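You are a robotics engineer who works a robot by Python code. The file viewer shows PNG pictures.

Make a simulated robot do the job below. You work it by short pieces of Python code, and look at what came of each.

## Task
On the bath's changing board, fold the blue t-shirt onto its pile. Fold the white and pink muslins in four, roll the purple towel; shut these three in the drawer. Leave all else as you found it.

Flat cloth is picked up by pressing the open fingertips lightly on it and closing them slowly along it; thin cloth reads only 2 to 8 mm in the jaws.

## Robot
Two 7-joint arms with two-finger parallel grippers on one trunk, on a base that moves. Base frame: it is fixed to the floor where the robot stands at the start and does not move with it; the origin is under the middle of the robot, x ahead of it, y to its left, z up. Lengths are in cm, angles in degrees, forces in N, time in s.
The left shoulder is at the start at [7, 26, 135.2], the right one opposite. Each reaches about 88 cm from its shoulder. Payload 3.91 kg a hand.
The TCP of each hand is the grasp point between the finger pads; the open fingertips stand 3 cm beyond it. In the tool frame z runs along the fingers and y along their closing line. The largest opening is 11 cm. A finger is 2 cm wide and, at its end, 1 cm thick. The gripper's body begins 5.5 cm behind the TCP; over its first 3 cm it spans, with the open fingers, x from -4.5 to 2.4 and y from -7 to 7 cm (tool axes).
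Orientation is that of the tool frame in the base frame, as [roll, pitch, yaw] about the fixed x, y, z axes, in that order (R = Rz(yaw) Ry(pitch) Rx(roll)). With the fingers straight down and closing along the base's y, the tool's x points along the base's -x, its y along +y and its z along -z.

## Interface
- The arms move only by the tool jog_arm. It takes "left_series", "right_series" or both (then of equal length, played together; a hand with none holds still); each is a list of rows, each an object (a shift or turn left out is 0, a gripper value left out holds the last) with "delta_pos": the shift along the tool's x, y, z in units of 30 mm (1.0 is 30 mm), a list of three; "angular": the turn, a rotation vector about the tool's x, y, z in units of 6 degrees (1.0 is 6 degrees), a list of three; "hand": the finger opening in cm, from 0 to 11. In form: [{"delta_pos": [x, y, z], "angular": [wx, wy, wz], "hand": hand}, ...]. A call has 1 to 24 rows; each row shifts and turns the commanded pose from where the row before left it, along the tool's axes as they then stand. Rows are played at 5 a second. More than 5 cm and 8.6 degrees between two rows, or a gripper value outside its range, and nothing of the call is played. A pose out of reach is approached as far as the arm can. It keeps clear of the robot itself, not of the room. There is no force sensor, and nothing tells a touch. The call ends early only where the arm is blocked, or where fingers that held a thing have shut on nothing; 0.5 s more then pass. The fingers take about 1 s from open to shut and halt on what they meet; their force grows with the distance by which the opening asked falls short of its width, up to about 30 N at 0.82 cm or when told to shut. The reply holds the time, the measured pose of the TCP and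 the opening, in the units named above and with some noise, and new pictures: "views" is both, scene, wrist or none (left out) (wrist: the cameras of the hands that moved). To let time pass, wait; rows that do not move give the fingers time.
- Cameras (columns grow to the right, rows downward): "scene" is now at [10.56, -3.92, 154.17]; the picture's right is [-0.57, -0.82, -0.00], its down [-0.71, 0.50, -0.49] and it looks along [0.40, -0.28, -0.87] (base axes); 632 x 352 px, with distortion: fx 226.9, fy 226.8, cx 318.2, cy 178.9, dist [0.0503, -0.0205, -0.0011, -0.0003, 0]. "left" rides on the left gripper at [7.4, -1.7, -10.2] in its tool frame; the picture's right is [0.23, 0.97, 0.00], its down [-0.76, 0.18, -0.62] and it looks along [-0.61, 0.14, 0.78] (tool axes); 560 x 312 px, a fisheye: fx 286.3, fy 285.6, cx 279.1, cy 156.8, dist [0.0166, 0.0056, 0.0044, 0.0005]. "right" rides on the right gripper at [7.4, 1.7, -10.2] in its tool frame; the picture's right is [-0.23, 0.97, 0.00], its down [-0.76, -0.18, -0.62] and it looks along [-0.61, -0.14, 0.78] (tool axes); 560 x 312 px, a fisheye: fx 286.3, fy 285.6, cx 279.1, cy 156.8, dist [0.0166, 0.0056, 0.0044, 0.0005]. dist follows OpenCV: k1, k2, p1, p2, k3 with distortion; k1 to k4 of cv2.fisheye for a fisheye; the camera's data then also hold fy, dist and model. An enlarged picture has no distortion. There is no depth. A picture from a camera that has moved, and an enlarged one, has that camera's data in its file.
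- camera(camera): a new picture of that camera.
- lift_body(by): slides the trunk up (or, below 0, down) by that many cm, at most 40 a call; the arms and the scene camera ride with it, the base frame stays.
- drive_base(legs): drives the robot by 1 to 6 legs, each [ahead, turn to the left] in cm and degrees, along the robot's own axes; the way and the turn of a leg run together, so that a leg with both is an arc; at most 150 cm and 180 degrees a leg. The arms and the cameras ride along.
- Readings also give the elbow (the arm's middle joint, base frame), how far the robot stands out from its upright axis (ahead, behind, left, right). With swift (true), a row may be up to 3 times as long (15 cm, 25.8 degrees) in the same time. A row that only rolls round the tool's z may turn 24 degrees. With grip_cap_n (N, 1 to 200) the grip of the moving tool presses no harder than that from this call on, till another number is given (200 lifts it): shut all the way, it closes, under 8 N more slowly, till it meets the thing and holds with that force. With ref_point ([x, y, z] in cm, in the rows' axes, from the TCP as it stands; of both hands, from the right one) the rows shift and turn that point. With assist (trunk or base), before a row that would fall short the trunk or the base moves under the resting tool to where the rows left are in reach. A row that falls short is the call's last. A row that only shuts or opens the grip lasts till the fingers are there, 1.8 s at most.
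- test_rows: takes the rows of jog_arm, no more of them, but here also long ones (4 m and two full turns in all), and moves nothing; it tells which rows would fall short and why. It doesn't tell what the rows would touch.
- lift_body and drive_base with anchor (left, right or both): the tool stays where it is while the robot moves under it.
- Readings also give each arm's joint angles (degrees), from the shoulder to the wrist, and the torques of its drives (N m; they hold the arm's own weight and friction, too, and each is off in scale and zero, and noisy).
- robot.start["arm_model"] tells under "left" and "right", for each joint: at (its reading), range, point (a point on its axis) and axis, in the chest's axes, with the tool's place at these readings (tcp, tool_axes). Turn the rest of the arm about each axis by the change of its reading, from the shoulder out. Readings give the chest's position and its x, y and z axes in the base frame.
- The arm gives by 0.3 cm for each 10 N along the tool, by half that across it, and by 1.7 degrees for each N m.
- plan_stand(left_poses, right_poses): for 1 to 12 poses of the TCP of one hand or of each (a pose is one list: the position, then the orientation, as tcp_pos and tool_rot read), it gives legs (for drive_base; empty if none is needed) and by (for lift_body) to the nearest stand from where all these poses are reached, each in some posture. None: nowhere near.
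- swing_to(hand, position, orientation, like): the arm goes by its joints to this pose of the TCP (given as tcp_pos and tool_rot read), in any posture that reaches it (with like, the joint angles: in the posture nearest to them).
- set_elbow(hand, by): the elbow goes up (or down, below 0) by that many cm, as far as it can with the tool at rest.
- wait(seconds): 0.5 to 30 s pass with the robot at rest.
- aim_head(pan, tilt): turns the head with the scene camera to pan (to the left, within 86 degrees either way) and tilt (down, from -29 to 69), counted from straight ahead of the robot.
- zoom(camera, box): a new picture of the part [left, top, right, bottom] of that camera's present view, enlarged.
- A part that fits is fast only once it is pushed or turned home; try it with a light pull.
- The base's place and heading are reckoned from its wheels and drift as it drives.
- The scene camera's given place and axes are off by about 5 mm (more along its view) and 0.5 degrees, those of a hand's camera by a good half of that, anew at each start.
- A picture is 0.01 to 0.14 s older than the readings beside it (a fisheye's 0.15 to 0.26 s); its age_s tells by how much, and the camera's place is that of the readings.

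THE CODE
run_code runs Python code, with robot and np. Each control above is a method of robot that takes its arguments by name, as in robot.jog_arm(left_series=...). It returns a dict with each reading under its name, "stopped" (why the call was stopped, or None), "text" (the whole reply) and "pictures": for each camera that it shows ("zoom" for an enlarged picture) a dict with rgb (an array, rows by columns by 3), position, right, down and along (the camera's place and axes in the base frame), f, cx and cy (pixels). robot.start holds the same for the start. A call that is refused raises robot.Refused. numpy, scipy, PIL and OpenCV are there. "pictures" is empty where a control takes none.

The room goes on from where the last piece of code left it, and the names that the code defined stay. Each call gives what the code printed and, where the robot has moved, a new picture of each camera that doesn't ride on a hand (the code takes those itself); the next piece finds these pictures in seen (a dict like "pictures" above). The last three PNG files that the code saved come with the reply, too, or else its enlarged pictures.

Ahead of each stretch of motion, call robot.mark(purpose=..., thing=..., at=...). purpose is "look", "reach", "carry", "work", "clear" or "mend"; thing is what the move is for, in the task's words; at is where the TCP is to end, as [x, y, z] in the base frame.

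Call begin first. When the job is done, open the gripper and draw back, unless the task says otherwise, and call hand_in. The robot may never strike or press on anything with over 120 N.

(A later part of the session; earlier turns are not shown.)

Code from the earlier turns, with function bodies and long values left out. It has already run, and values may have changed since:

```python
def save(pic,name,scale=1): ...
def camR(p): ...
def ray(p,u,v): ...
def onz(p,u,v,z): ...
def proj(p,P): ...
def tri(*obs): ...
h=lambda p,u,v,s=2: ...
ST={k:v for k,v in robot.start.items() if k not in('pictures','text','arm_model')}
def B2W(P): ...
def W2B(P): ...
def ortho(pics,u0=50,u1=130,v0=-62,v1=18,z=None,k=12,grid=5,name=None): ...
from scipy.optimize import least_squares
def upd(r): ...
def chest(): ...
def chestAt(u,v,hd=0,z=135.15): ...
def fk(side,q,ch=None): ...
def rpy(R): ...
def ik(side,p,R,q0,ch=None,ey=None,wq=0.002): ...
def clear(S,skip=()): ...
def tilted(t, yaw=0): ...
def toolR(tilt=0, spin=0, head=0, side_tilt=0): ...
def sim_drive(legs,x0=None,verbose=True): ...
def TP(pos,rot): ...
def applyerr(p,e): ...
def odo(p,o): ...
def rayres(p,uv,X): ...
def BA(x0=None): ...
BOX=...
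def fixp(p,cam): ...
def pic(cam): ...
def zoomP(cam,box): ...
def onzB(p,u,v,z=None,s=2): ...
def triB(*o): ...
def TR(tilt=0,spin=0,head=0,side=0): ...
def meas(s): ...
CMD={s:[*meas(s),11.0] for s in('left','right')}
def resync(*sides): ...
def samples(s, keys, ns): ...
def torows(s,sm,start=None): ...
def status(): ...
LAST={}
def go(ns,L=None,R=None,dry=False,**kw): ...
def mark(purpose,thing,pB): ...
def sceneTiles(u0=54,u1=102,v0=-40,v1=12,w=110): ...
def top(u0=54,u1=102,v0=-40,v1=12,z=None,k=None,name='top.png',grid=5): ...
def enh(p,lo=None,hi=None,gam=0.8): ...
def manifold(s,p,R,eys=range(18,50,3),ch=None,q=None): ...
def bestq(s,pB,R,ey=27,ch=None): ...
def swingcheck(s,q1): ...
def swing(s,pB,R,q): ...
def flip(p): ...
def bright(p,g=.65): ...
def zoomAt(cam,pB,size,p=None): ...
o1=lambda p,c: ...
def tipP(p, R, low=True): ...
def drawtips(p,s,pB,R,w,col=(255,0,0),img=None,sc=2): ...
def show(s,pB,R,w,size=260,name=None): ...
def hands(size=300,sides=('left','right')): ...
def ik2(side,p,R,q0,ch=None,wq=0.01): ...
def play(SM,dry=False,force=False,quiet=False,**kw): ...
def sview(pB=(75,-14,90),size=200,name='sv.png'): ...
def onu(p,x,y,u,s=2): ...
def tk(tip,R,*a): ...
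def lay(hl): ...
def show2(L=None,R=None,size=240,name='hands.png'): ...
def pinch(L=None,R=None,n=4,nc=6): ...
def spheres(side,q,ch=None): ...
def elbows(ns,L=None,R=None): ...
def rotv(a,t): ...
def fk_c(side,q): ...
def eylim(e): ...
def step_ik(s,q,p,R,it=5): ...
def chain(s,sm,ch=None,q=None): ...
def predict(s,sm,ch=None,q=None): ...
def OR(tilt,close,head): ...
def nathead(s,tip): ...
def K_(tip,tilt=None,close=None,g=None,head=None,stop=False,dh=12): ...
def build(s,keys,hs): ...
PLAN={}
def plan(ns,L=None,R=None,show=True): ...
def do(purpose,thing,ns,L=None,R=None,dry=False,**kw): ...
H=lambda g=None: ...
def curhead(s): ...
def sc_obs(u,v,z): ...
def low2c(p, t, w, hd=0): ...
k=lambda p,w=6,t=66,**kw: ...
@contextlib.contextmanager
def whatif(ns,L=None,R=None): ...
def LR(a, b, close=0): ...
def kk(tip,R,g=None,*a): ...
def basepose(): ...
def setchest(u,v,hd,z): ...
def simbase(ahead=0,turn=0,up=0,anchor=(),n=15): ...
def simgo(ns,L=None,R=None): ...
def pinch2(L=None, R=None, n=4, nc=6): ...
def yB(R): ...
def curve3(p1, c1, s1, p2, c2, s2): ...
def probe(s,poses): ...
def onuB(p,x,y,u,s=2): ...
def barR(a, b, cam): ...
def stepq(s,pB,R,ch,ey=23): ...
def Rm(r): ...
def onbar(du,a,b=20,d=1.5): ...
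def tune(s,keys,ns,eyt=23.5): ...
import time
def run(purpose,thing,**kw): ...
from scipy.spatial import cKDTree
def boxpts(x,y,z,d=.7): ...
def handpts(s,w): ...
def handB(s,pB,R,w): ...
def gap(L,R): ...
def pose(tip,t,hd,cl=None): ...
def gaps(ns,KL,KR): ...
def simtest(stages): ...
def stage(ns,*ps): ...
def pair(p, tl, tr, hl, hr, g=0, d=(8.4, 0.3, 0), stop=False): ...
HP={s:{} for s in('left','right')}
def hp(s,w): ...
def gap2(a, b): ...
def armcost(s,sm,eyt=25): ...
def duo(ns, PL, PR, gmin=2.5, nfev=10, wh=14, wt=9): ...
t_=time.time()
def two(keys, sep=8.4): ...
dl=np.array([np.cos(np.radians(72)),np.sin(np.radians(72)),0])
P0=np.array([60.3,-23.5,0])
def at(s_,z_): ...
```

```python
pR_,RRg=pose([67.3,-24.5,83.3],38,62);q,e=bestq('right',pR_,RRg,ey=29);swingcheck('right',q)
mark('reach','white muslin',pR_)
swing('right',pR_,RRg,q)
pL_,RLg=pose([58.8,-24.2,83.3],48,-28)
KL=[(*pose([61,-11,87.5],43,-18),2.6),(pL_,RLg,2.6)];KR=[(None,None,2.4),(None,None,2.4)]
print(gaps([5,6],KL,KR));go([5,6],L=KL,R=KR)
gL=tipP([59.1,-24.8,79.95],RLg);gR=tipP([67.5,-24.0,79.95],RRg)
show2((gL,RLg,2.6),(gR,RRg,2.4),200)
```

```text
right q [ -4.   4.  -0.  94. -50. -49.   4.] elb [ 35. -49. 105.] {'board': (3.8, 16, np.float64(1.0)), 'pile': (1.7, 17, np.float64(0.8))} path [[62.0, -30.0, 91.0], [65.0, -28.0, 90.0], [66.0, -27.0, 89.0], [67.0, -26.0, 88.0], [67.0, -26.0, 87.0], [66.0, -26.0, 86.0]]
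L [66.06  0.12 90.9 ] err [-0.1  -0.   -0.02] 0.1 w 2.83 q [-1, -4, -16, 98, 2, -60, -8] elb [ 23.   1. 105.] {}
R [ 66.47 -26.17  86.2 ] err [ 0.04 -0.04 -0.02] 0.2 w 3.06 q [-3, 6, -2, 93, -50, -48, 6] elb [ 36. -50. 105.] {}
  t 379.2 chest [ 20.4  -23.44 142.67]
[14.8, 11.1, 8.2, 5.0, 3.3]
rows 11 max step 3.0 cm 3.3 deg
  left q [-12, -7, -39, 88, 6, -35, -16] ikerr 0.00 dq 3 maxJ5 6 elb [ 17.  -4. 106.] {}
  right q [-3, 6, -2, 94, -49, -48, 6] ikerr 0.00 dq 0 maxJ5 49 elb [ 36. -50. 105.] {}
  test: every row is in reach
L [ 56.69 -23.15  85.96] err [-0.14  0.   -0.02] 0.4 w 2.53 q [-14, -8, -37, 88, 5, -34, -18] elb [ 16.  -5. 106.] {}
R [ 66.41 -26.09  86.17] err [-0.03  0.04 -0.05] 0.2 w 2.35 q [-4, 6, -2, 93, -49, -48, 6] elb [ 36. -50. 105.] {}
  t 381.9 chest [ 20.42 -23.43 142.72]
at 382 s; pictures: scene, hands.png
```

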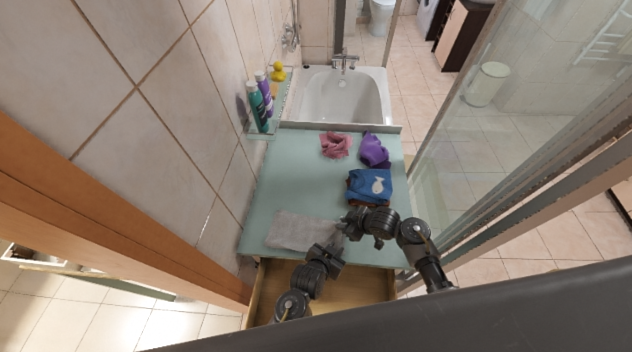

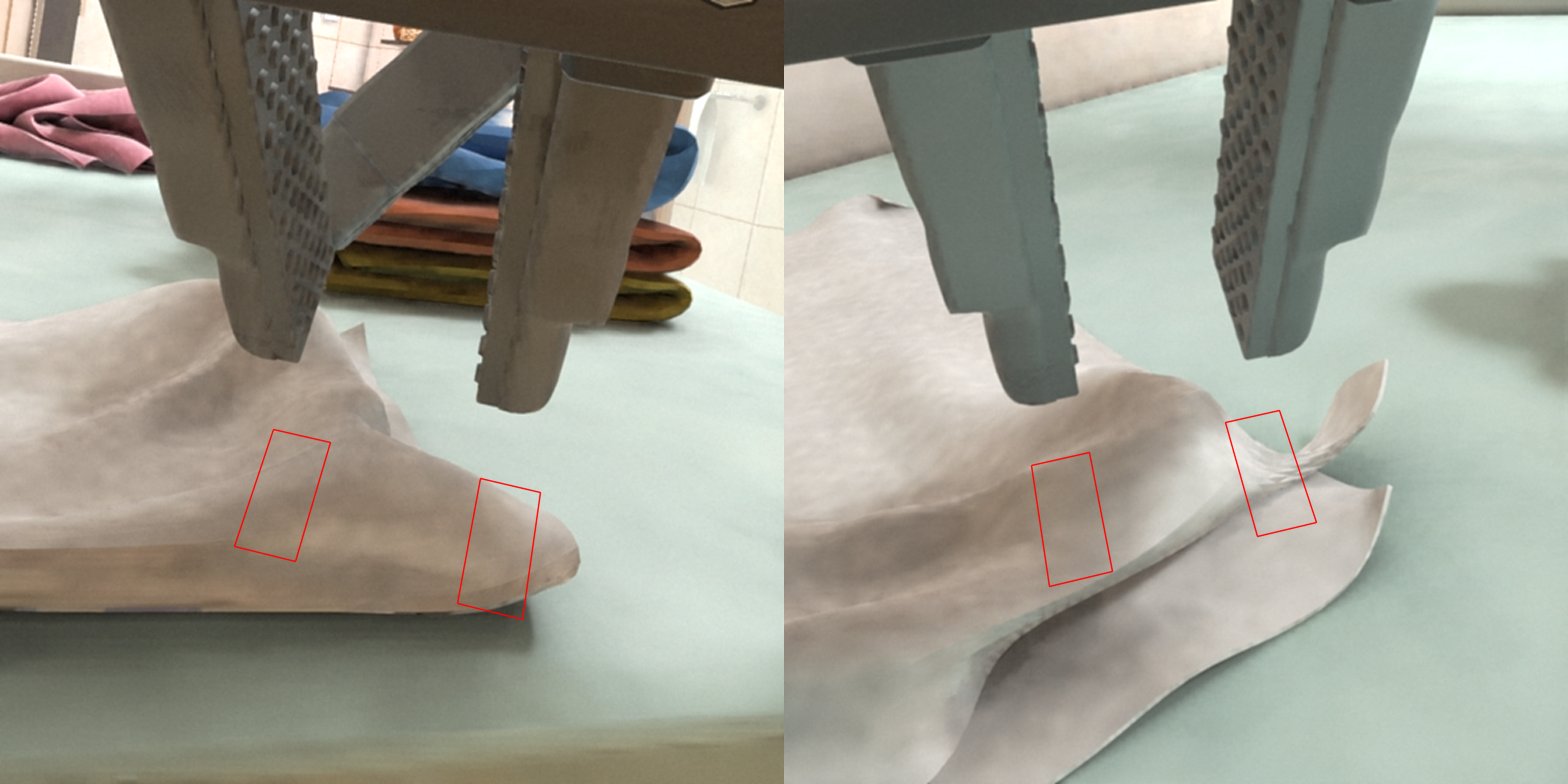

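```python
gL=tipP([59.6,-24.8,79.95],RLg);gR=tipP([68.0,-23.3,79.95],RRg)
print(gap((gL,RLg,2.6),(gR,RRg,2.8)),gap((gL,RLg,0.5),(gR+0.4*yB(RRg),RRg,0.5)))
mark('reach','white muslin',gR)
pinch2(L=(gL,RLg,2.6),R=(gR,RRg,2.8,0.4*yB(RRg)),n=3,nc=6)
hands(220)
```

```text
2.5477814129889658 2.281335301850926
STOPPED: stopped in row 3 (left hand): the arm was blocked (arm near the robot's body); the commanded pose is now the measured one []
L [ 57.01 -23.43  84.48] err [0. 0. 0.] 0.0 w 2.53 q [-12, -8, -36, 84, 4, -32, -18] elb [ 17.  -5. 106.] {}
R [ 66.65 -25.65  84.66] err [0. 0. 0.] 0.0 w 2.83 q [-3, 5, -3, 90, -45, -46, 2] elb [ 36. -50. 105.] {}
  t 382.9 chest [ 20.27 -23.5  142.72]
Traceback (most recent call last):
  File "code173", line 4, in <module>
    pinch2(L=(gL,RLg,2.6),R=(gR,RRg,2.8,0.4*yB(RRg)),n=3,nc=6)
    ~~~~~~^^^^^^^^^^^^^^^^^^^^^^^^^^^^^^^^^^^^^^^^^^^^^^^^^^^^
  File "code100", line 8, in pinch2
    return go([n,1,nc,2],quiet=True,**K)
  File "code17", line 75, in go
    return play(SM,dry,**kw)
  File "code28", line 39, in play
    resync(*SM);status();raise RuntimeError('stopped')
                         ^^^^^^^^^^^^^^^^^^^^^^^^^^^^^
RuntimeError: stopped
at 383 s; pictures: scene
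```

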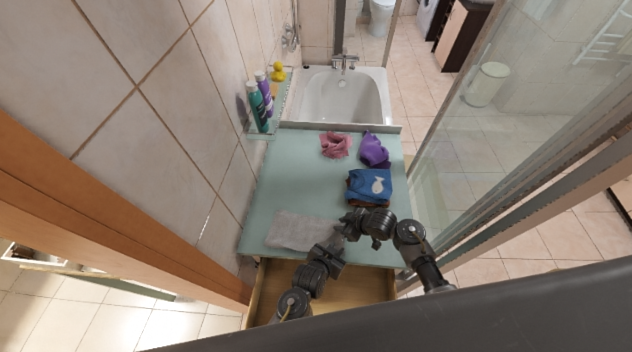

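```python
print(LAST['r']['text'][-700:])
CMD['left'][2]=2.6;CMD['right'][2]=2.8
for ey in(20,22,24,26,28):
    q,e=ik('left',CMD['left'][0],CMD['left'][1],np.array(ST['left_joint angles']),None,ey=ey,wq=0.003);print(ey,q.round(),W2B(fk('left',q)[2][3]).round(1))
```

```text
idth: 2.83
right_joint angles: [-2.8, 5.4, -3.2, 89.6, -45.4, -45.7, 2.0]
right_joint torques: [7.41, -1.29, 1.81, 8.18, 0.19, 0.86, 0.08]
right_elbow: [20.6, -57.8, 104.9]
left joints allow a turn about the tool's z of: [270.0, 0.0]
right joints allow a turn about the tool's z of: [60.0, -260.0]
trunk travel left (down, up): [-93.7, 0.3]
robot x, y, heading: [12.76, -28.33, -1.3]
stands out: [48.0, 28.0, 32.0, 35.0]
chest position: [12.91, -28.22, 142.72]
chest axes: [[0.9997, -0.0224, 0.001], [0.0224, 0.9997, 0.0001], [-0.001, -0.0001, 1.0]]
head pan, tilt: [-9.9, 55.0]
stopped in row 3 (left hand): the arm was blocked (arm near the robot's body); the commanded pose is now the measured one
20 [-10.  -6. -40.  84.   6. -32. -14.] [ 17.6  -3.6 105.5]
22 [ -8.  -3. -46.  84.   9. -32.  -8.] [ 18.7  -1.5 105.1]
24 [ -4.  -0. -53.  84.  11. -33.  -2.] [ 20.1   0.7 104.9]
26 [ -0.   2. -60.  84.  14. -34.   4.] [ 21.8   2.8 104.8]
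28 [  4.   5. -67.  84.  17. -35.  11.] [ 23.8   4.8 105. ]
at 383 s; pictures: none, as the robot has not moved
```

```python
mark('mend','white muslin',W2B(CMD['left'][0]))
r=upd(robot.set_elbow(hand='left',by=-0.9));print(r['stopped']);resync();CMD['left'][2]=2.6;CMD['right'][2]=2.8;status()
c,C=chest();ey=(C.T@(fk('left',ST['left_joint angles'])[2][3]-c))[1];print('ey',ey)
if ey>21.5:
    mark('reach','white muslin',gR)
    pinch2(L=(gL,RLg,2.6),R=(gR,RRg,2.8,0.4*yB(RRg)),n=2,nc=6)
hands(220)
```

```text
None
L [ 57.08 -23.34  84.39] err [0. 0. 0.] 0.0 w 2.53 q [-10, -5, -42, 84, 7, -32, -12] elb [ 18.  -3. 105.] {}
R [ 66.77 -25.57  84.6 ] err [0. 0. 0.] 0.0 w 2.83 q [-3, 5, -3, 90, -45, -46, 2] elb [ 36. -50. 105.] {}
  t 383.6 chest [ 20.45 -23.37 142.74]
ey 20.476953166022728
at 384 s; pictures: scene, hands.png
```

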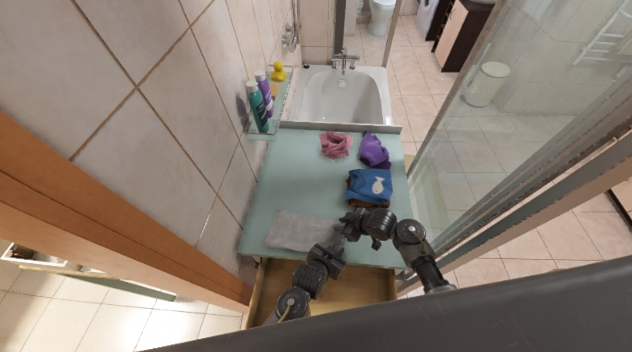

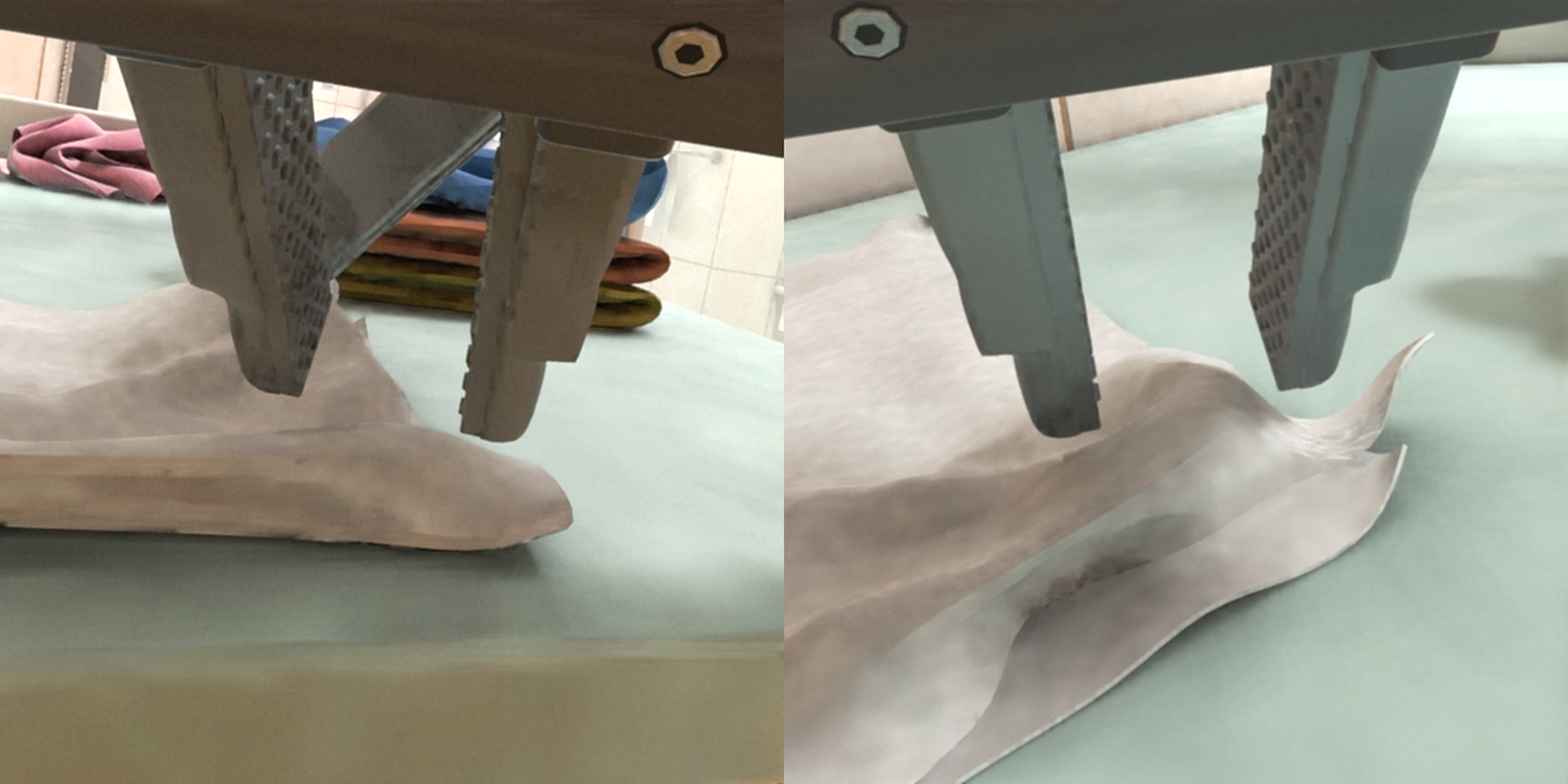

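```python
r=upd(robot.set_elbow(hand='left',by=-3));print(r['stopped']);resync();CMD['left'][2]=2.6;CMD['right'][2]=2.8;status()
c,C=chest();ey=(C.T@(fk('left',ST['left_joint angles'])[2][3]-c))[1];print('ey',ey)
if ey>21:
    mark('reach','white muslin',gR)
    pinch2(L=(gL,RLg,2.6),R=(gR,RRg,2.8,0.4*yB(RRg)),n=2,nc=6)
hands(220)
```

```text
None
L [ 57.11 -23.41  84.43] err [0. 0. 0.] 0.0 w 2.53 q [-3, 1, -55, 84, 12, -33, 0] elb [ 21.   1. 105.] {}
R [ 66.76 -25.6   84.6 ] err [0. 0. 0.] 0.0 w 2.83 q [-3, 5, -3, 90, -45, -46, 2] elb [ 36. -50. 105.] {}
  t 384.5 chest [ 20.44 -23.43 142.72]
ey 24.02500548463031
L [ 57.62 -23.85  82.91] err [-0.01 -0.1   0.28] 0.5 w 0.16 q [-2, 0, -55, 79, 12, -30, 1] elb [ 22.   1. 105.] {}
R [ 66.88 -24.74  83.15] err [ 0.1  -0.    0.28] 0.4 w 0.0 q [-2, 5, -5, 86, -40, -44, -2] elb [ 36. -49. 105.] {}
  t 388.3 chest [ 20.29 -23.47 142.72]
at 388 s; pictures: scene, hands.png
```

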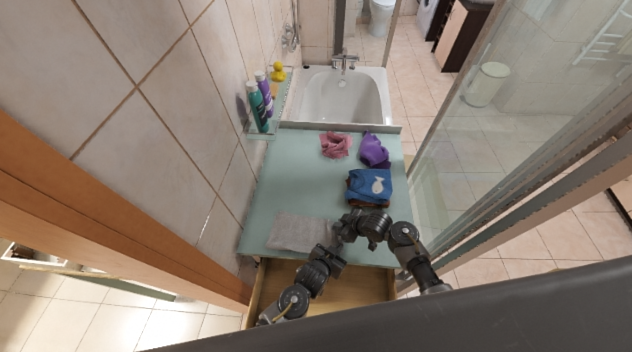

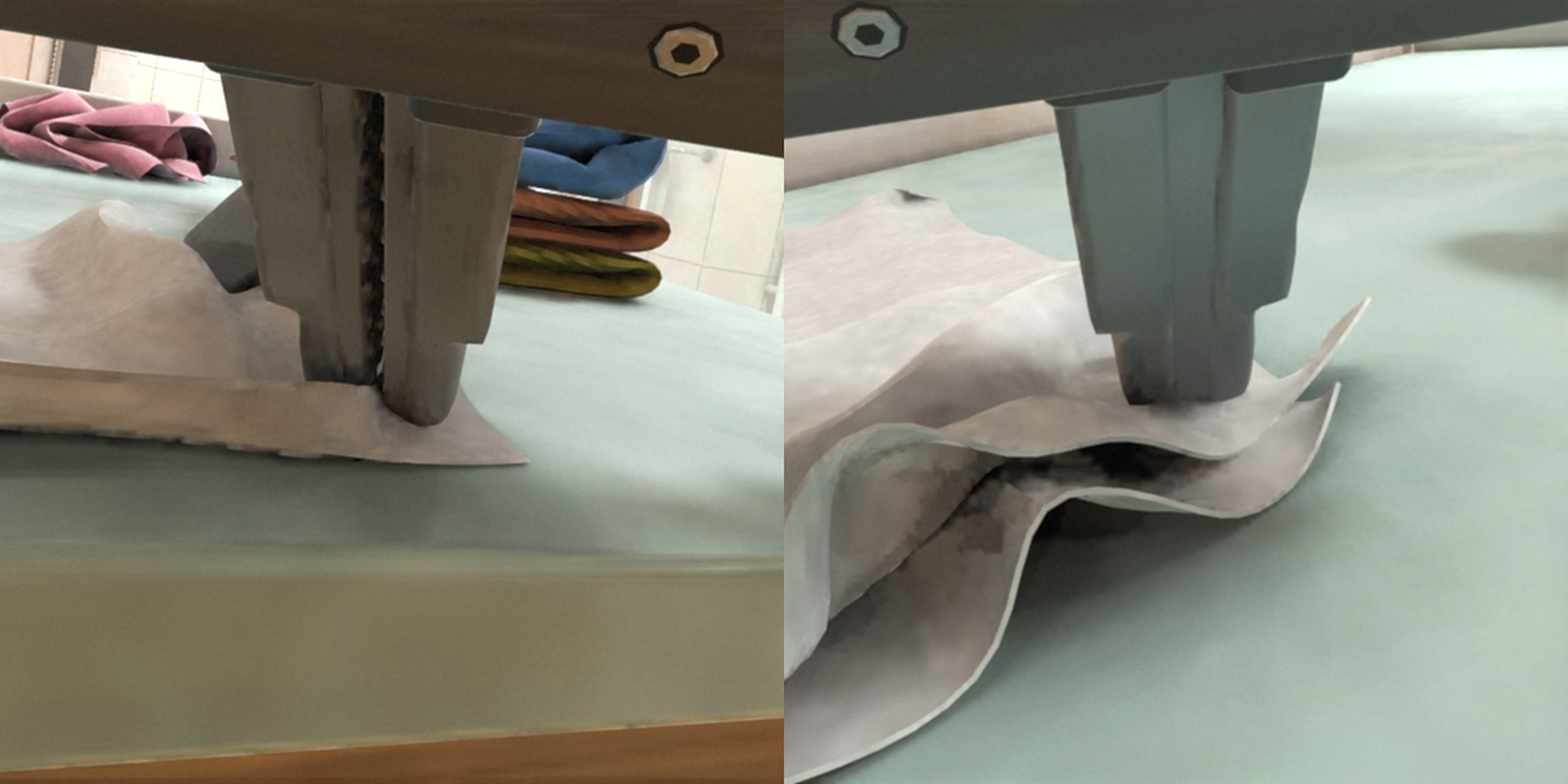

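```python
def roll(s,R=None):
    R=meas(s)[1] if R is None else R;y=R[:,1]*np.sign(np.cross([0,0,1],R[:,2])@R[:,1]);return round(float(np.degrees(np.arcsin(y[2]))),2)  # >0: left finger higher
print('roll L,R',roll('left'),roll('right'),'cmd',roll('left',CMD['left'][1]),roll('right',CMD['right'][1]))
top(52,78,-34,6)
hands(110)
```

```text
roll L,R -0.07 -0.31 cmd 0.0 0.0
at 388 s; pictures: top.png, hands.png
```

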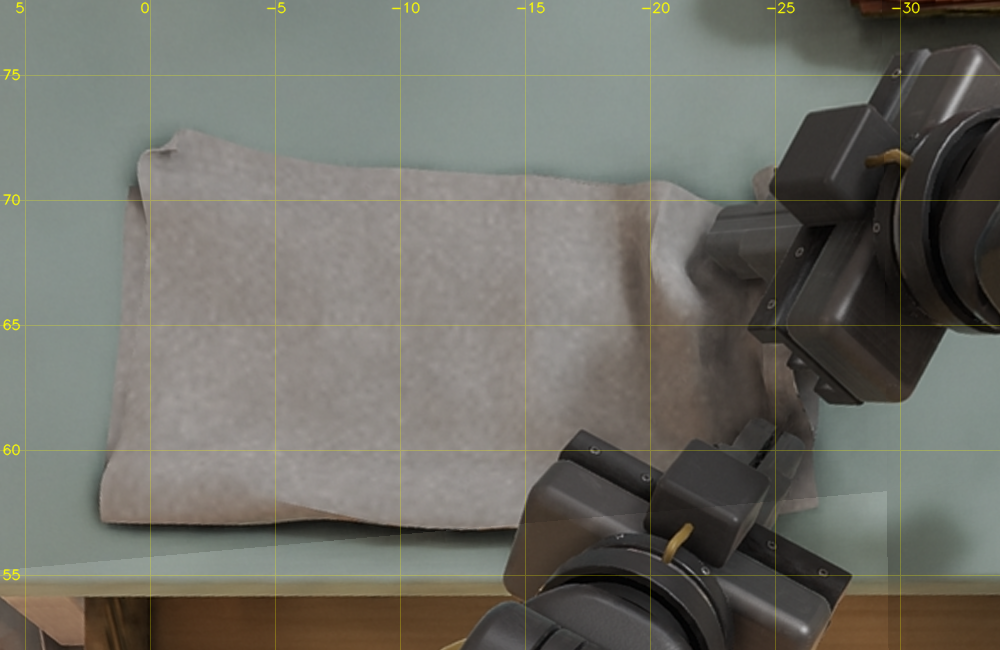

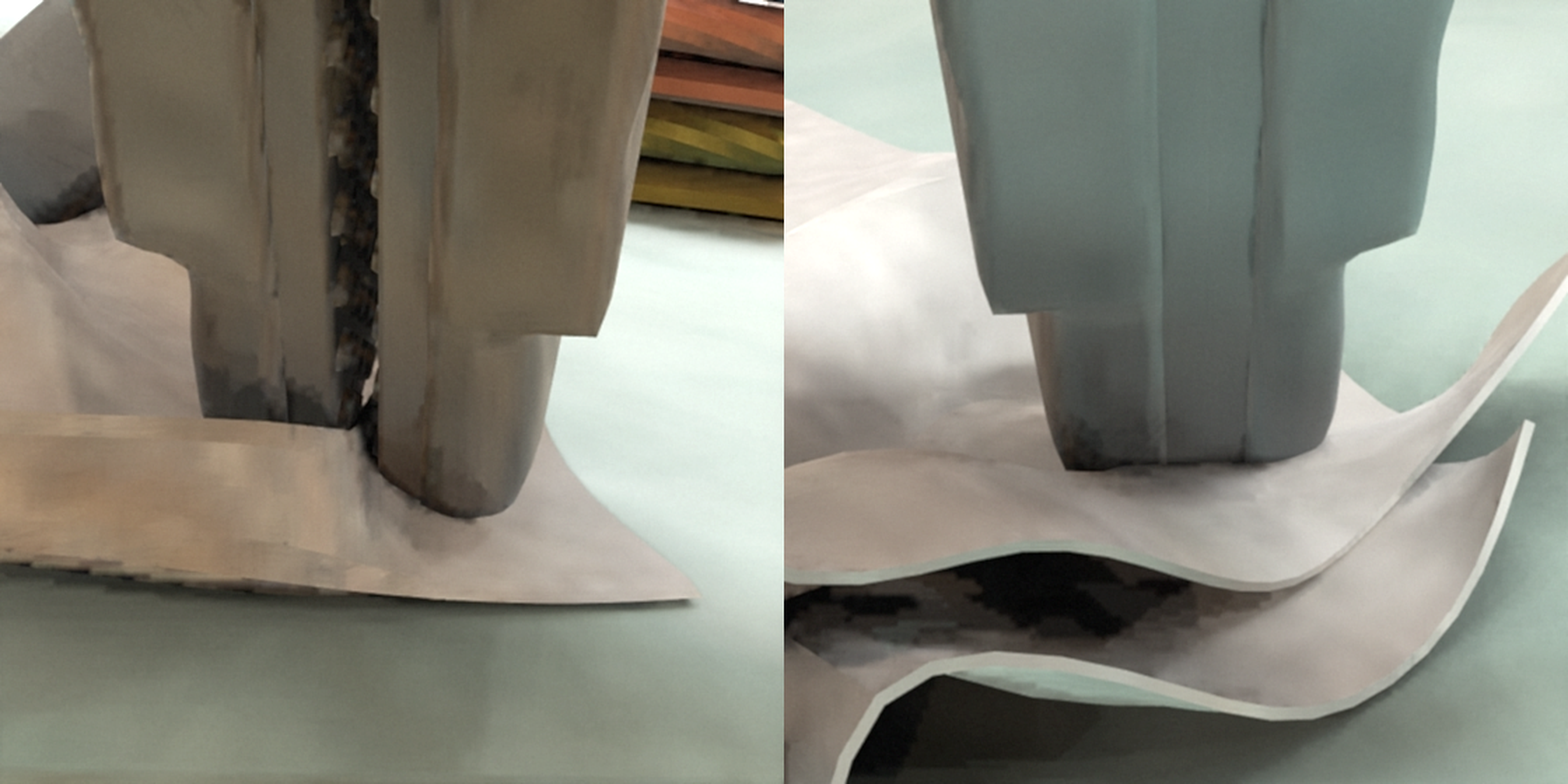

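```python
gR=tipP([66.7,-23.1,79.82],RRg);hR=tipP([66.9,-23.2,82],RRg);gL2=tipP([58.7,-24.8,80.6],RLg)
print(gap((gL2,RLg,0.3),(gR,RRg,3.3)))
mark('mend','white muslin',gR)
go([2,2,2,1,2,1,2],L=[(gL2+[.5,0,0],None,0),(gL2,None,0,'s')]+[(None,None,0)]*5,R=[(W2B(CMD['right'][0])+[0,0,1.6],None,1.4),(hR,None,3.3),(gR,None,3.3,'s'),(None,None,3.3),(None,None,1.7),(None,None,0),(None,None,0)],quiet=True)
hands(160)
```

```text
1.6475761189952471
L [ 56.69 -23.8   83.29] err [-0.04 -0.05  0.01] 0.2 w 0.16 q [-3, 0, -55, 81, 13, -31, 0] elb [ 21.   1. 105.] {}
R [ 65.86 -24.77  83.14] err [ 0.02 -0.04  0.4 ] 0.6 w 0.21 q [-4, 5, -6, 88, -40, -44, -2] elb [ 35. -49. 105.] {}
  t 391.9 chest [ 20.32 -23.46 142.72]
at 392 s; pictures: scene, hands.png
```

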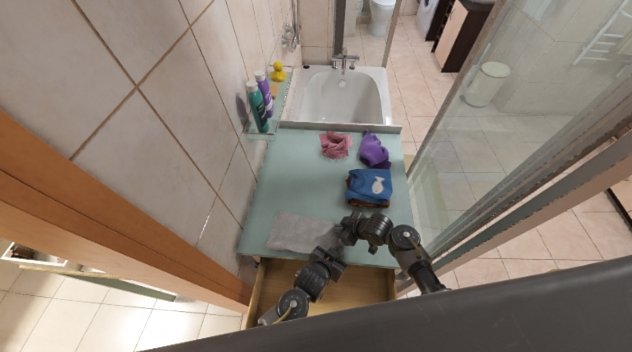

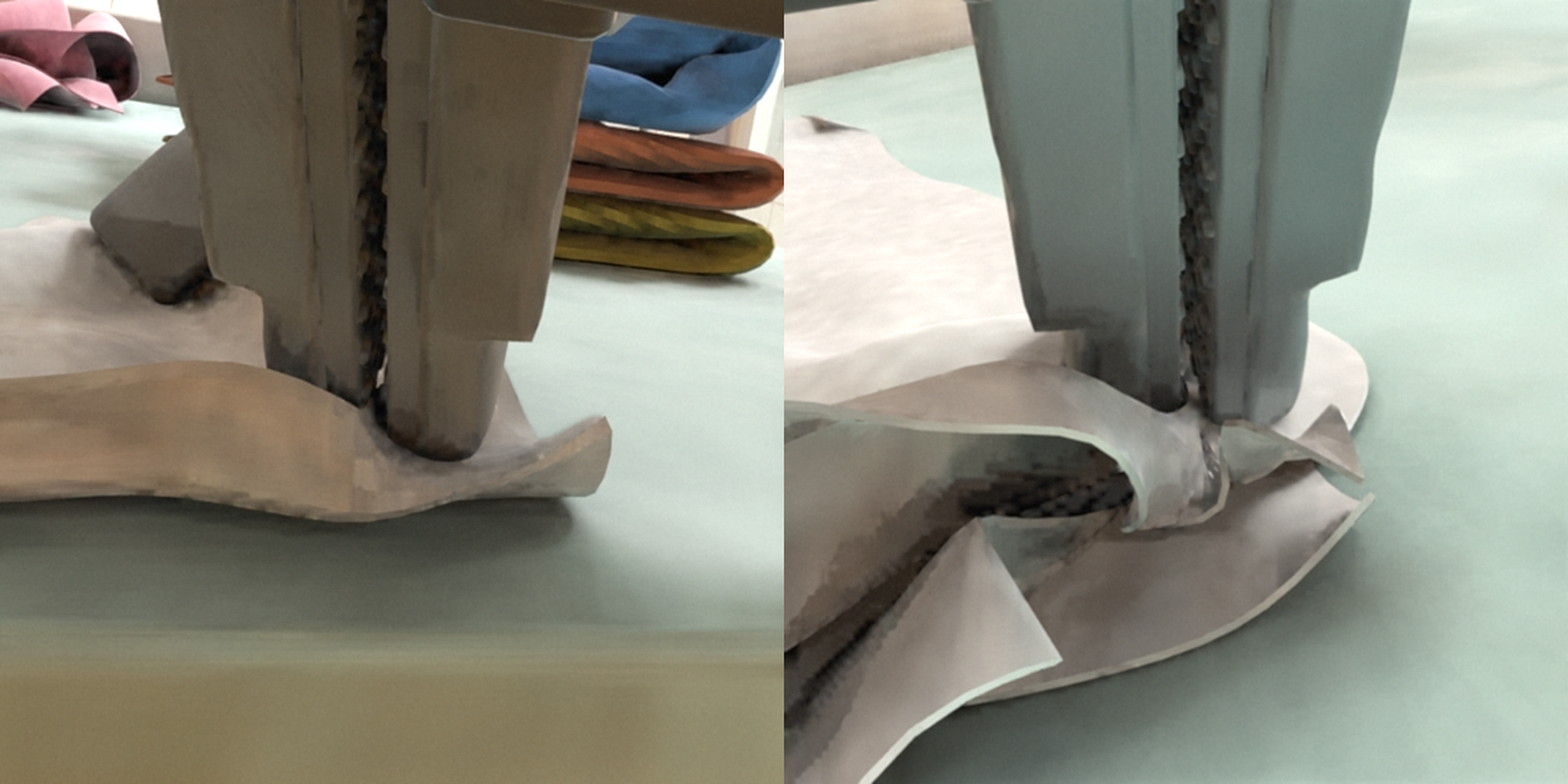

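```python
mark('work','white muslin',gR+[0,0.5,3.5])
go([3],L=[(gL2+[0,0.5,2.8],None,0)],R=[(gR+[0.3,0.4,3.6],None,0)],quiet=True)
hands(260)
```

```text
L [ 56.79 -23.2   86.04] err [ 0.06  0.06 -0.04] 0.2 w 0.16 q [-3, 2, -56, 88, 14, -36, -1] elb [ 20.   2. 105.] {}
R [ 66.1  -24.37  86.33] err [-0.03 -0.03 -0.01] 0.2 w 0.18 q [-3, 5, -4, 94, -46, -49, 5] elb [ 35. -49. 105.] {}
  t 392.9 chest [ 20.44 -23.44 142.73]
at 393 s; pictures: scene, hands.png
```

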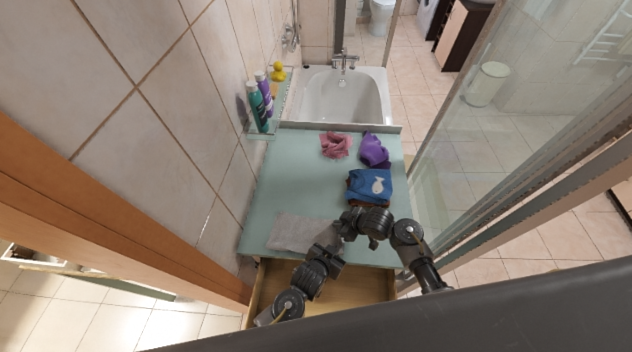

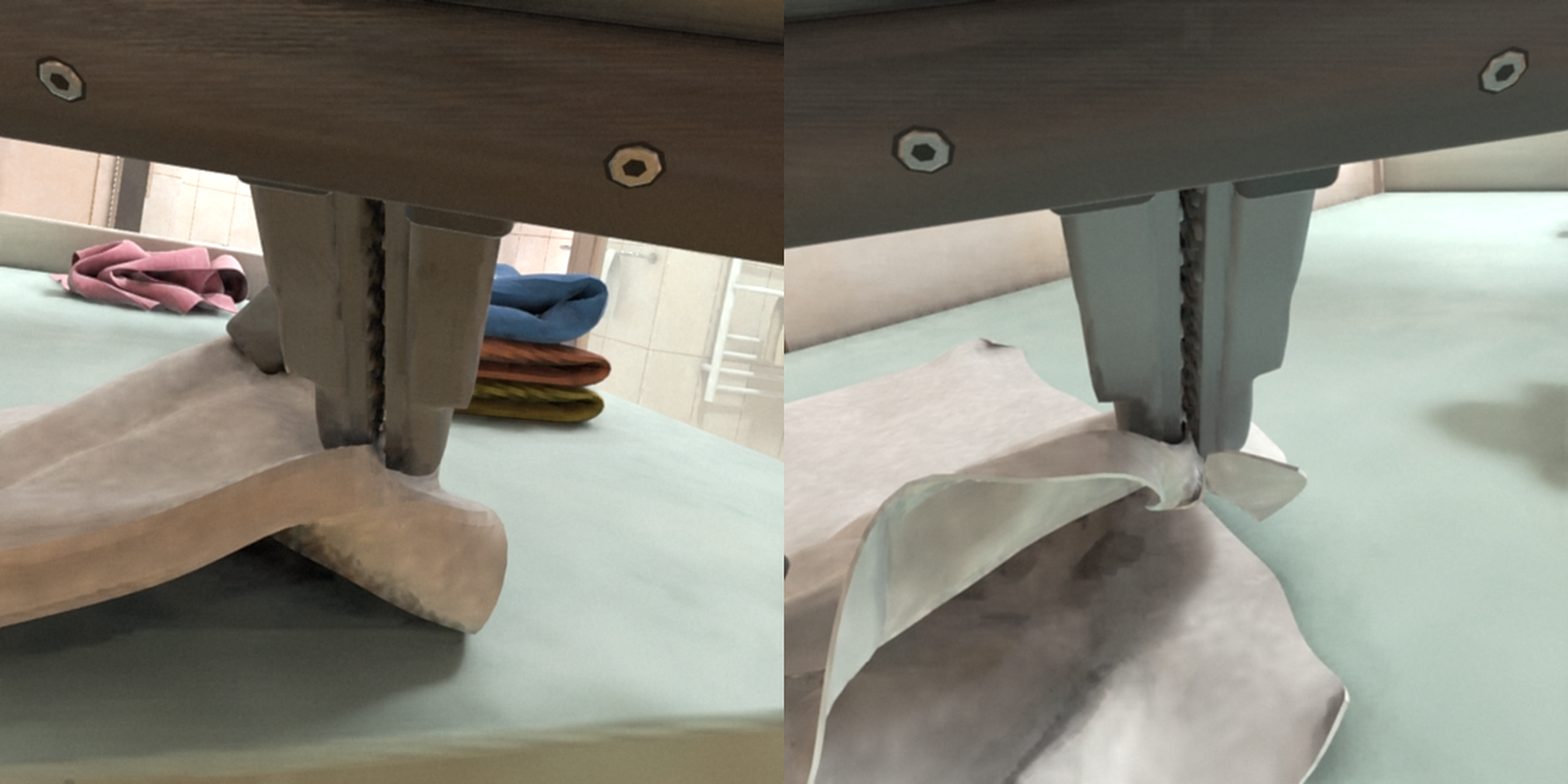

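```python
mark('mend','white muslin',[62,-30,88])
RR2=OR(34,30,30);RL2=OR(52,-28,-28)
KL=[(tipP([59.4,-25.2,80.7],RLg),None,0,'s'),(None,None,2.2,'s'),(tipP([55.5,-21,85.5],RL2),RL2,4.5)]
KR=[(tipP([67.9,-24.8,80.7],RRg),None,0,'s'),(None,None,2.2,'s'),(tipP([67.5,-29,86.5],OR(36,48,48)),OR(36,48,48),4.5)]
print(gaps([3,2,5],KL,KR));go([3,2,5],L=KL,R=KR)
top(52,78,-34,6)
hands(300)
for hl_,tl_,hr_,tr_ in((-28,55,30,32),(-28,60,25,30),(-20,60,30,30),(-35,55,30,35),(-20,55,40,35),(-30,50,40,35)):
    print(hl_,tl_,hr_,tr_,[round(gap((*pose([59,-23,80],tl_,hl_),wl),(*pose([59+d,-23,80],tr_,hr_),wr)),1) for d,wl,wr in((10,5,5),(10,.5,.5),(9.3,.5,.5))])
```

```text
[2.9, 2.9, 3.3, 5.9, 8.3]
rows 10 max step 2.1 cm 3.9 deg
  left q [-8, 9, -56, 98, 14, -34, -1] ikerr 0.01 dq 5 maxJ5 14 elb [ 16.   6. 105.] {}
  right q [-9, 5, 2, 105, -46, -56, 15] ikerr 0.00 dq 5 maxJ5 46 elb [ 32. -51. 105.] {}
  test: every row is in reach
L [ 53.41 -19.91  88.05] err [-0.01 -0.02 -0.01] 0.3 w 4.46 q [-8, 9, -55, 98, 13, -34, 0] elb [ 16.   6. 105.] {}
R [ 66.34 -30.36  89.51] err [ 0.02 -0.05  0.05] 0.2 w 4.51 q [-9, 5, 3, 105, -47, -56, 15] elb [ 32. -51. 105.] {}
  t 395.9 chest [ 20.43 -23.48 142.75]
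-28 55 30 32 [np.float64(2.3), np.float64(2.4), np.float64(1.9)]
-28 60 25 30 [np.float64(1.9), np.float64(2.4), np.float64(1.8)]
-20 60 30 30 [np.float64(2.2), np.float64(2.4), np.float64(1.8)]
-35 55 30 35 [np.float64(2.2), np.float64(2.2), np.float64(1.7)]
-20 55 40 35 [np.float64(2.9), np.float64(2.9), np.float64(2.3)]
-30 50 40 35 [np.float64(2.4), np.float64(2.4), np.float64(1.8)]
at 396 s; pictures: scene, top.png, hands.png
```

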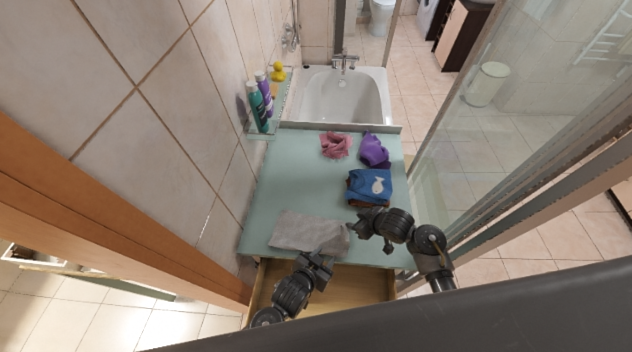

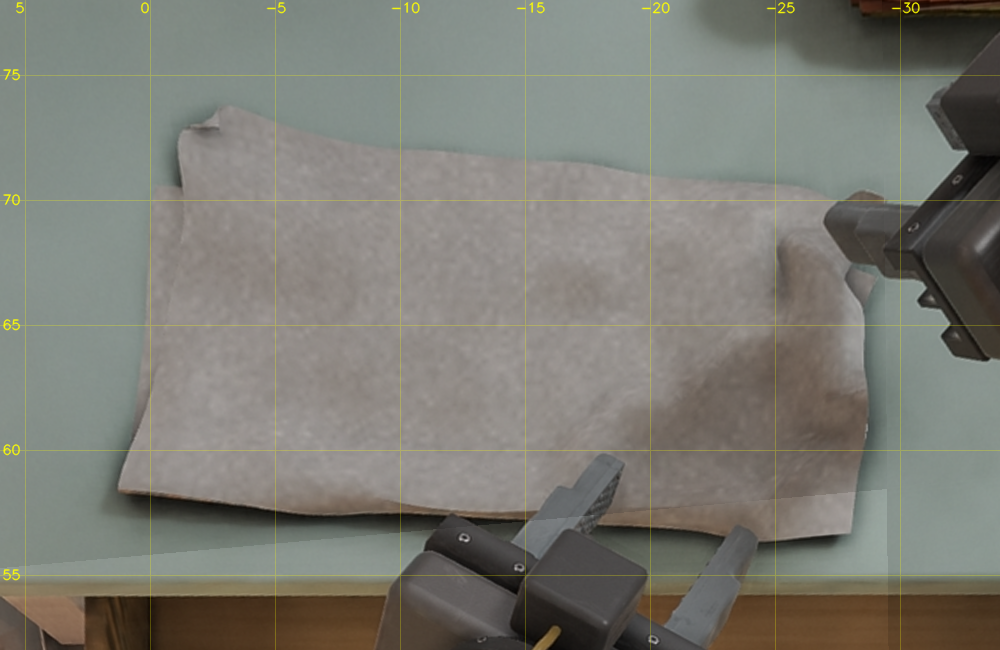

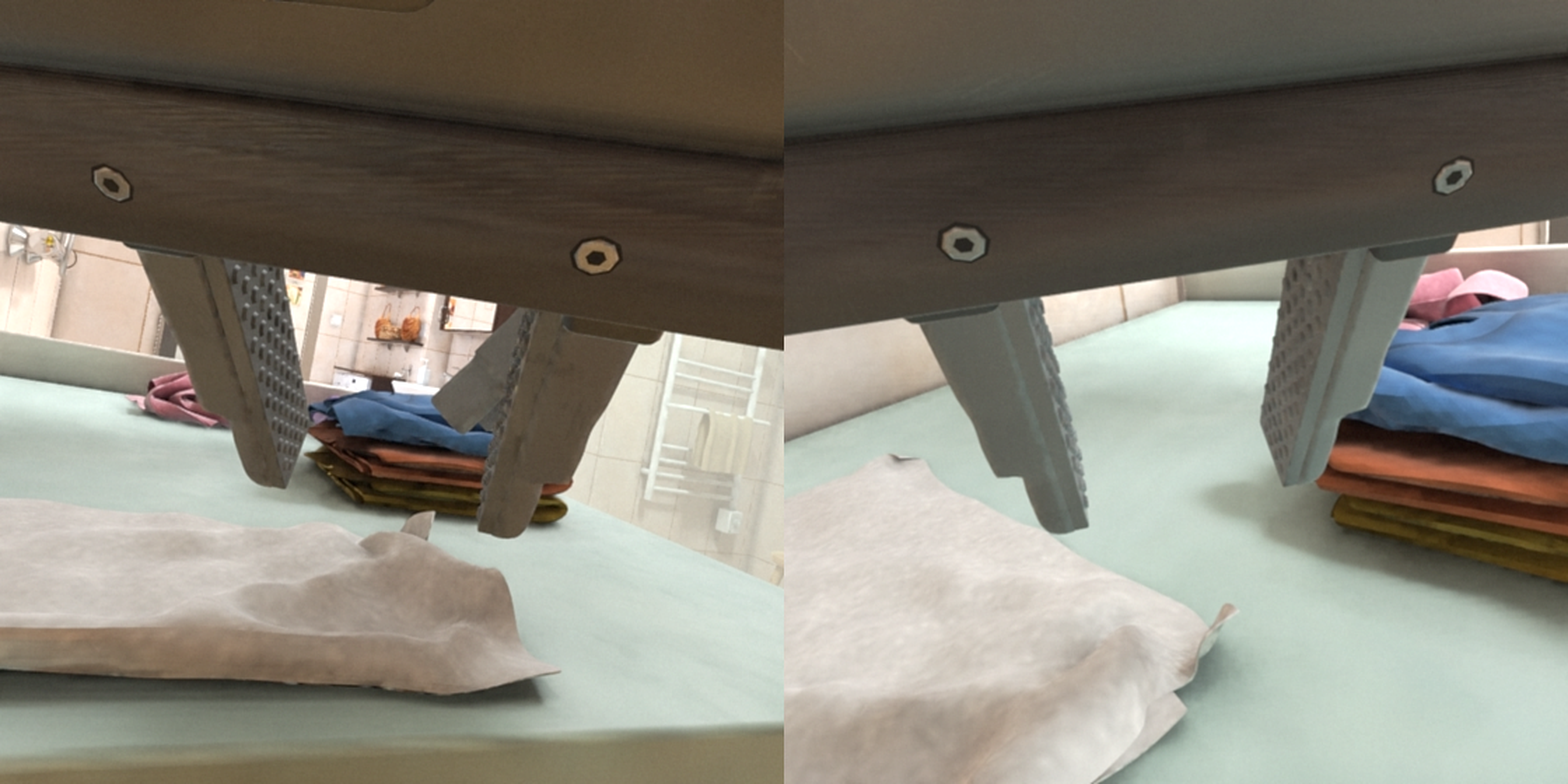

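```python
res=[]
for tl_ in(38,44,50):
 for hl_ in(-22,-30,-38):
  for tr_ in(24,30):
   for hr_ in(28,36,44):
    # keep the outer fingertips at the same distance from the long edges
    uL=58.0+2.4*np.sin(np.radians(-hl_))+.7*np.cos(np.radians(hl_));uR=69.9-3.0*np.sin(np.radians(hr_))+.8*np.cos(np.radians(hr_))
    a_=pose([uL,-13.9,80],tl_,hl_);b_=pose([uR,-14.3,80],tr_,hr_)
    g_=min(gap2((B2W(a_[0]),a_[1],w1),(B2W(b_[0]),b_[1],w2)) for w1,w2 in((4,5),(.5,.5)))
    res.append((round(float(g_),1),tl_,hl_,tr_,hr_,round(uR-uL,1)))
for r_ in sorted(res,reverse=True)[:24]: print(r_)
```

```text
(3.3, 50, -22, 24, 44, np.float64(8.8))
(3.0, 50, -30, 24, 36, np.float64(9.0))
(2.9, 50, -22, 30, 44, np.float64(8.8))
(2.9, 50, -22, 24, 36, np.float64(9.2))
(2.9, 50, -30, 24, 44, np.float64(8.6))
(2.8, 50, -30, 30, 44, np.float64(8.6))
(2.7, 50, -38, 24, 36, np.float64(8.8))
(2.6, 50, -22, 30, 36, np.float64(9.2))
(2.4, 50, -30, 30, 36, np.float64(9.0))
(2.4, 50, -38, 24, 28, np.float64(9.2))
(2.3, 50, -30, 24, 28, np.float64(9.4))
(2.3, 50, -38, 30, 36, np.float64(8.8))
(2.3, 50, -38, 24, 44, np.float64(8.4))
(2.3, 44, -22, 24, 44, np.float64(8.8))
(2.2, 50, -38, 30, 44, np.float64(8.4))
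(2.2, 44, -22, 24, 36, np.float64(9.2))
(2.2, 44, -30, 24, 44, np.float64(8.6))
(2.1, 44, -30, 30, 44, np.float64(8.6))
(2.1, 44, -30, 24, 36, np.float64(9.0))
(2.1, 44, -38, 30, 44, np.float64(8.4))
(2.1, 44, -38, 24, 44, np.float64(8.4))
(2.0, 50, -38, 30, 28, np.float64(9.2))
(2.0, 44, -22, 30, 44, np.float64(8.8))
(1.9, 50, -30, 30, 28, np.float64(9.4))
at 396 s; pictures: none, as the robot has not moved
```

```python
BOX['board']=([54.7,-53.5,77],[120,11.5,79.7]);BOX['bath']=([55.7,-53.5,0],[120,11.5,64]);BOX['dfloor']=([30,-45,64],[56,3.5,68.3])
def hclear(ns,KL,KR,lim=2.5):
    o={}
    for s,K in(('left',KL),('right',KR)):
        if not K: continue
        for i,(p,R_,w) in enumerate(samples(s,K,ns)):
            P=hp(s,w)[0];P=P[P[:,2]<0];P=W2B(p+P@R_.T)
            for k,(lo,hi) in BOX.items():
                d=np.linalg.norm(np.maximum(np.maximum(np.array(lo)-P,P-np.array(hi)),0),axis=1).min()
                if d<min(lim,o.get((s,k),(9,))[0]): o[(s,k)]=(round(float(d),1),i)
    print(' hand clear',o)
def armcost(s,sm,eyt=25):
    c,C=chest();Q,Es,EL=chain(s,sm);ey=np.abs(EL[:,1]);lim=np.array([eylim(e) for e in EL]);dq=np.abs(np.diff(Q,axis=0)).max(1)
    cl=[]
    for q in Q[1::2]:
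        o=clear(spheres(s,q)[:13],skip=('rail','dfloor','bath'));cl.append(min(v[0] for v in o.values()))
    return np.concatenate([np.maximum(0,ey-eyt)/12,np.maximum(0,lim+1.5-ey)/2,np.maximum(0,np.abs(Q[:,4])-60)/8,np.maximum(0,Q[:,3]-139)/3,Es*10,np.maximum(0,dq-9)/4,np.maximum(0,3-np.array(cl))*1.5])
for up in(0,-8):
  with whatif([1]):
    if up: simbase(0,0,up,('left','right'))
    for s,(tip,t,hd),ey in(('left',([59.6,-13.9,80],50,-24),27),('right',([68.8,-14.3,80],26,36),24)):
        p_,R_=pose(tip,t,hd);q,e=bestq(s,p_,R_,ey=ey);ST[s+'_joint angles']=q.tolist();CMD[s]=[B2W(p_),R_,0];print(q.round(),round(e,2))
    ns=[4,4,5,4,3,4,4]
    KL,KR=duo(ns,*two([([59,-15,88],50,-27,30,38,-3,1),([55,-18,96],48,-34,34,42,-2,1),([43,-24,92],40,-44,32,46,0,0),([40.5,-25,80.5],34,-50,28,48,0,0),([40.5,-19,79],33,-50,28,48,0,0),([40.5,-12,74],31,-51,27,48,0,0),([40.5,-6,70.5],29,-52,26,48,0,0)],9.1),nfev=4)
    hclear(ns,KL,KR);print([np.round(chain(s,samples(s,K,ns))[0][-1]) for s,K in(('left',KL),('right',KR))])
```

```text
[ -9.   4. -35.  87.  -2. -27.  -3.] 0.0
[  8.  -0. -36.  79.   5. -60.  11.] 0.0
tl,hl,tr,hr [[50, -27, 32, 35], [48, -34, 35, 38]]
left ey [27, 28, 28, 29, 29, 28, 27, 28, 28, 30, 33, 34, 36, 37] J5 [-2, -4, -6, -10, -10, 3, 11, 5, 1, -6, -13, -18, -22, -25] {'dfront': (0.5, 15), 'dleft': (1.7, 15)} 0.0
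right ey [25, 27, 29, 31, 35, 44, 36, 41, 41, 38, 35, 31, 27, 23] J5 [6, 9, 12, 15, 18, 37, 75, 37, 25, 17, 9, 4, 1, -2] {'post': (-5.3, 4), 'glass': (-6.0, 5), 'board': (2.2, 14)} 0.35
 gap [2.0, 1.7, 1.4, 1.4, 1.5, 1.6, 1.2, 0.6, 0.5, 0.4, 0.3, 0.3, 0.2, 0.1]
 hand clear {('left', 'dfront'): (0.7, 27), ('left', 'dleft'): (1.9, 27), ('right', 'board'): (1.3, 27)}
[array([-15.,  20., -33.,  86., -25., -33.,  -8.]), array([  27.,   -3., -105.,   60.,   -2.,  -48.,   77.])]
base [ 20.2 -23.6  14.9 134.8] ikerr 0.01 {'left': [-9, 9, -56, 113, 18, -48, -7], 'right': [0, 10, 2, 118, -81, -61, 56]} {('right', 'post'): (1.9, 8), ('right', 'glass'): (2.4, 8), ('right', 'pile'): (2.6, 17)}
[-12.   4. -33. 104.  -4. -42.  -4.] 0.0
[  8.   0. -36.  94.   7. -75.   8.] 0.0
tl,hl,tr,hr [[53, -28, 30, 35], [48, -31, 32, 41]]
left ey [27, 28, 28, 26, 20, 19, 20, 28, 30, 32, 35, 38, 40, 41] J5 [-5, -10, -13, -13, 60, 80, 80, 31, 12, -3, -18, -25, -29, -31] {'dfront': (0.5, 15), 'dleft': (1.7, 15)} 0.77
right ey [25, 27, 28, 28, 29, 34, 39, 41, 37, 35, 33, 29, 26, 22] J5 [8, 11, 12, 11, 11, 4, -12, -61, -16, -21, -28, -26, -26, -25] {'post': (-0.3, 4), 'glass': (-2.0, 5), 'board': (2.2, 14)} 0.79
 gap [2.4, 2.3, 2.1, 2.0, 1.8, 1.6, 1.2, 0.6, 0.5, 0.4, 0.3, 0.3, 0.2, 0.1]
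 hand clear {('left', 'dfront'): (0.7, 27), ('left', 'dleft'): (1.9, 27), ('right', 'board'): (1.3, 27)}
[array([-16.,  27., -34., 105., -32., -43.,   6.]), array([  42.,   -3., -114.,   80.,  -25.,  -59.,  111.])]
at 396 s; pictures: none, as the robot has not moved
```

```python
RLg=OR(50,-24,-24);RRg=OR(26,36,36)
KL=[(*pose([57,-16.5,85],51,-26),4.3),(*pose([59.4,-13.9,83],50,-24),4)]
KR=[(*pose([68.5,-21.5,86],31,42),5),(*pose([68.7,-14.4,83],26,36),5)]
elbows([4,4],KL,KR);print(gaps([4,4],KL,KR))
with whatif([4,4],KL,KR):
  with whatif([3],[(*pose([59.6,-13.9,80],50,-24),0)],[(*pose([68.8,-14.3,80],26,36),0)]):
    ns=[4,4,2,3,4,4]
    a_,b_=duo(ns,*two([([59.3,-11,88],52,-21,30,40,-3,1),([58.5,-4.5,95.5],54,-16,34,46,-1,1),([58.3,-3.5,92],53,-16,32,46,0,1),([58.2,-9.5,90.5],52,-20,30,43,0,1),([58.1,-15.5,85.5],51,-24,28,40,0,1),([58,-21,81.2],50,-28,27,36,0,1)],9.1),nfev=8)
    hclear(ns,a_,b_)
go([4,4],L=KL,R=KR,dry=True)
```

```text
left ey [30, 31, 32, 32] J5 [13, 10, 8, 7] {} 0.01
right ey [28, 26, 26, 24] J5 [-42, -24, -6, 6] {} 0.0
[7.4, 6.5, 4.4, 2.5]
tl,hl,tr,hr [[53, -9, 30, 42], [53, -4, 35, 46], [52, -3, 35, 46], [51, -8, 31, 43], [50, -15, 28, 40], [49, -22, 27, 36]]
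left ey [31, 30, 30, 32, 34, 34, 31, 30, 29, 27, 26] J5 [10, 21, 29, 33, 31, 28, 29, 26, 23, 20, 18] {} 0.0
right ey [23, 23, 23, 21, 21, 21, 23, 24, 25, 26, 27] J5 [7, 6, 7, 9, 11, 10, 8, 5, 3, 2, 1] {} 0.0
 gap [2.5, 2.3, 2.0, 1.6, 1.5, 1.8, 2.0, 2.1, 2.1, 2.1]
 hand clear {}
rows 8 max step 2.4 cm 2.3 deg
  left q [-4, 13, -50, 94, 6, -33, 8] ikerr 0.01 dq 2 maxJ5 13 elb [ 19.   9. 105.] {}
  right q [6, -1, -34, 86, 8, -66, 5] ikerr 0.00 dq 10 maxJ5 42 elb [ 40. -43. 105.] {}
  test: every row is in reach
at 396 s; pictures: scene
```

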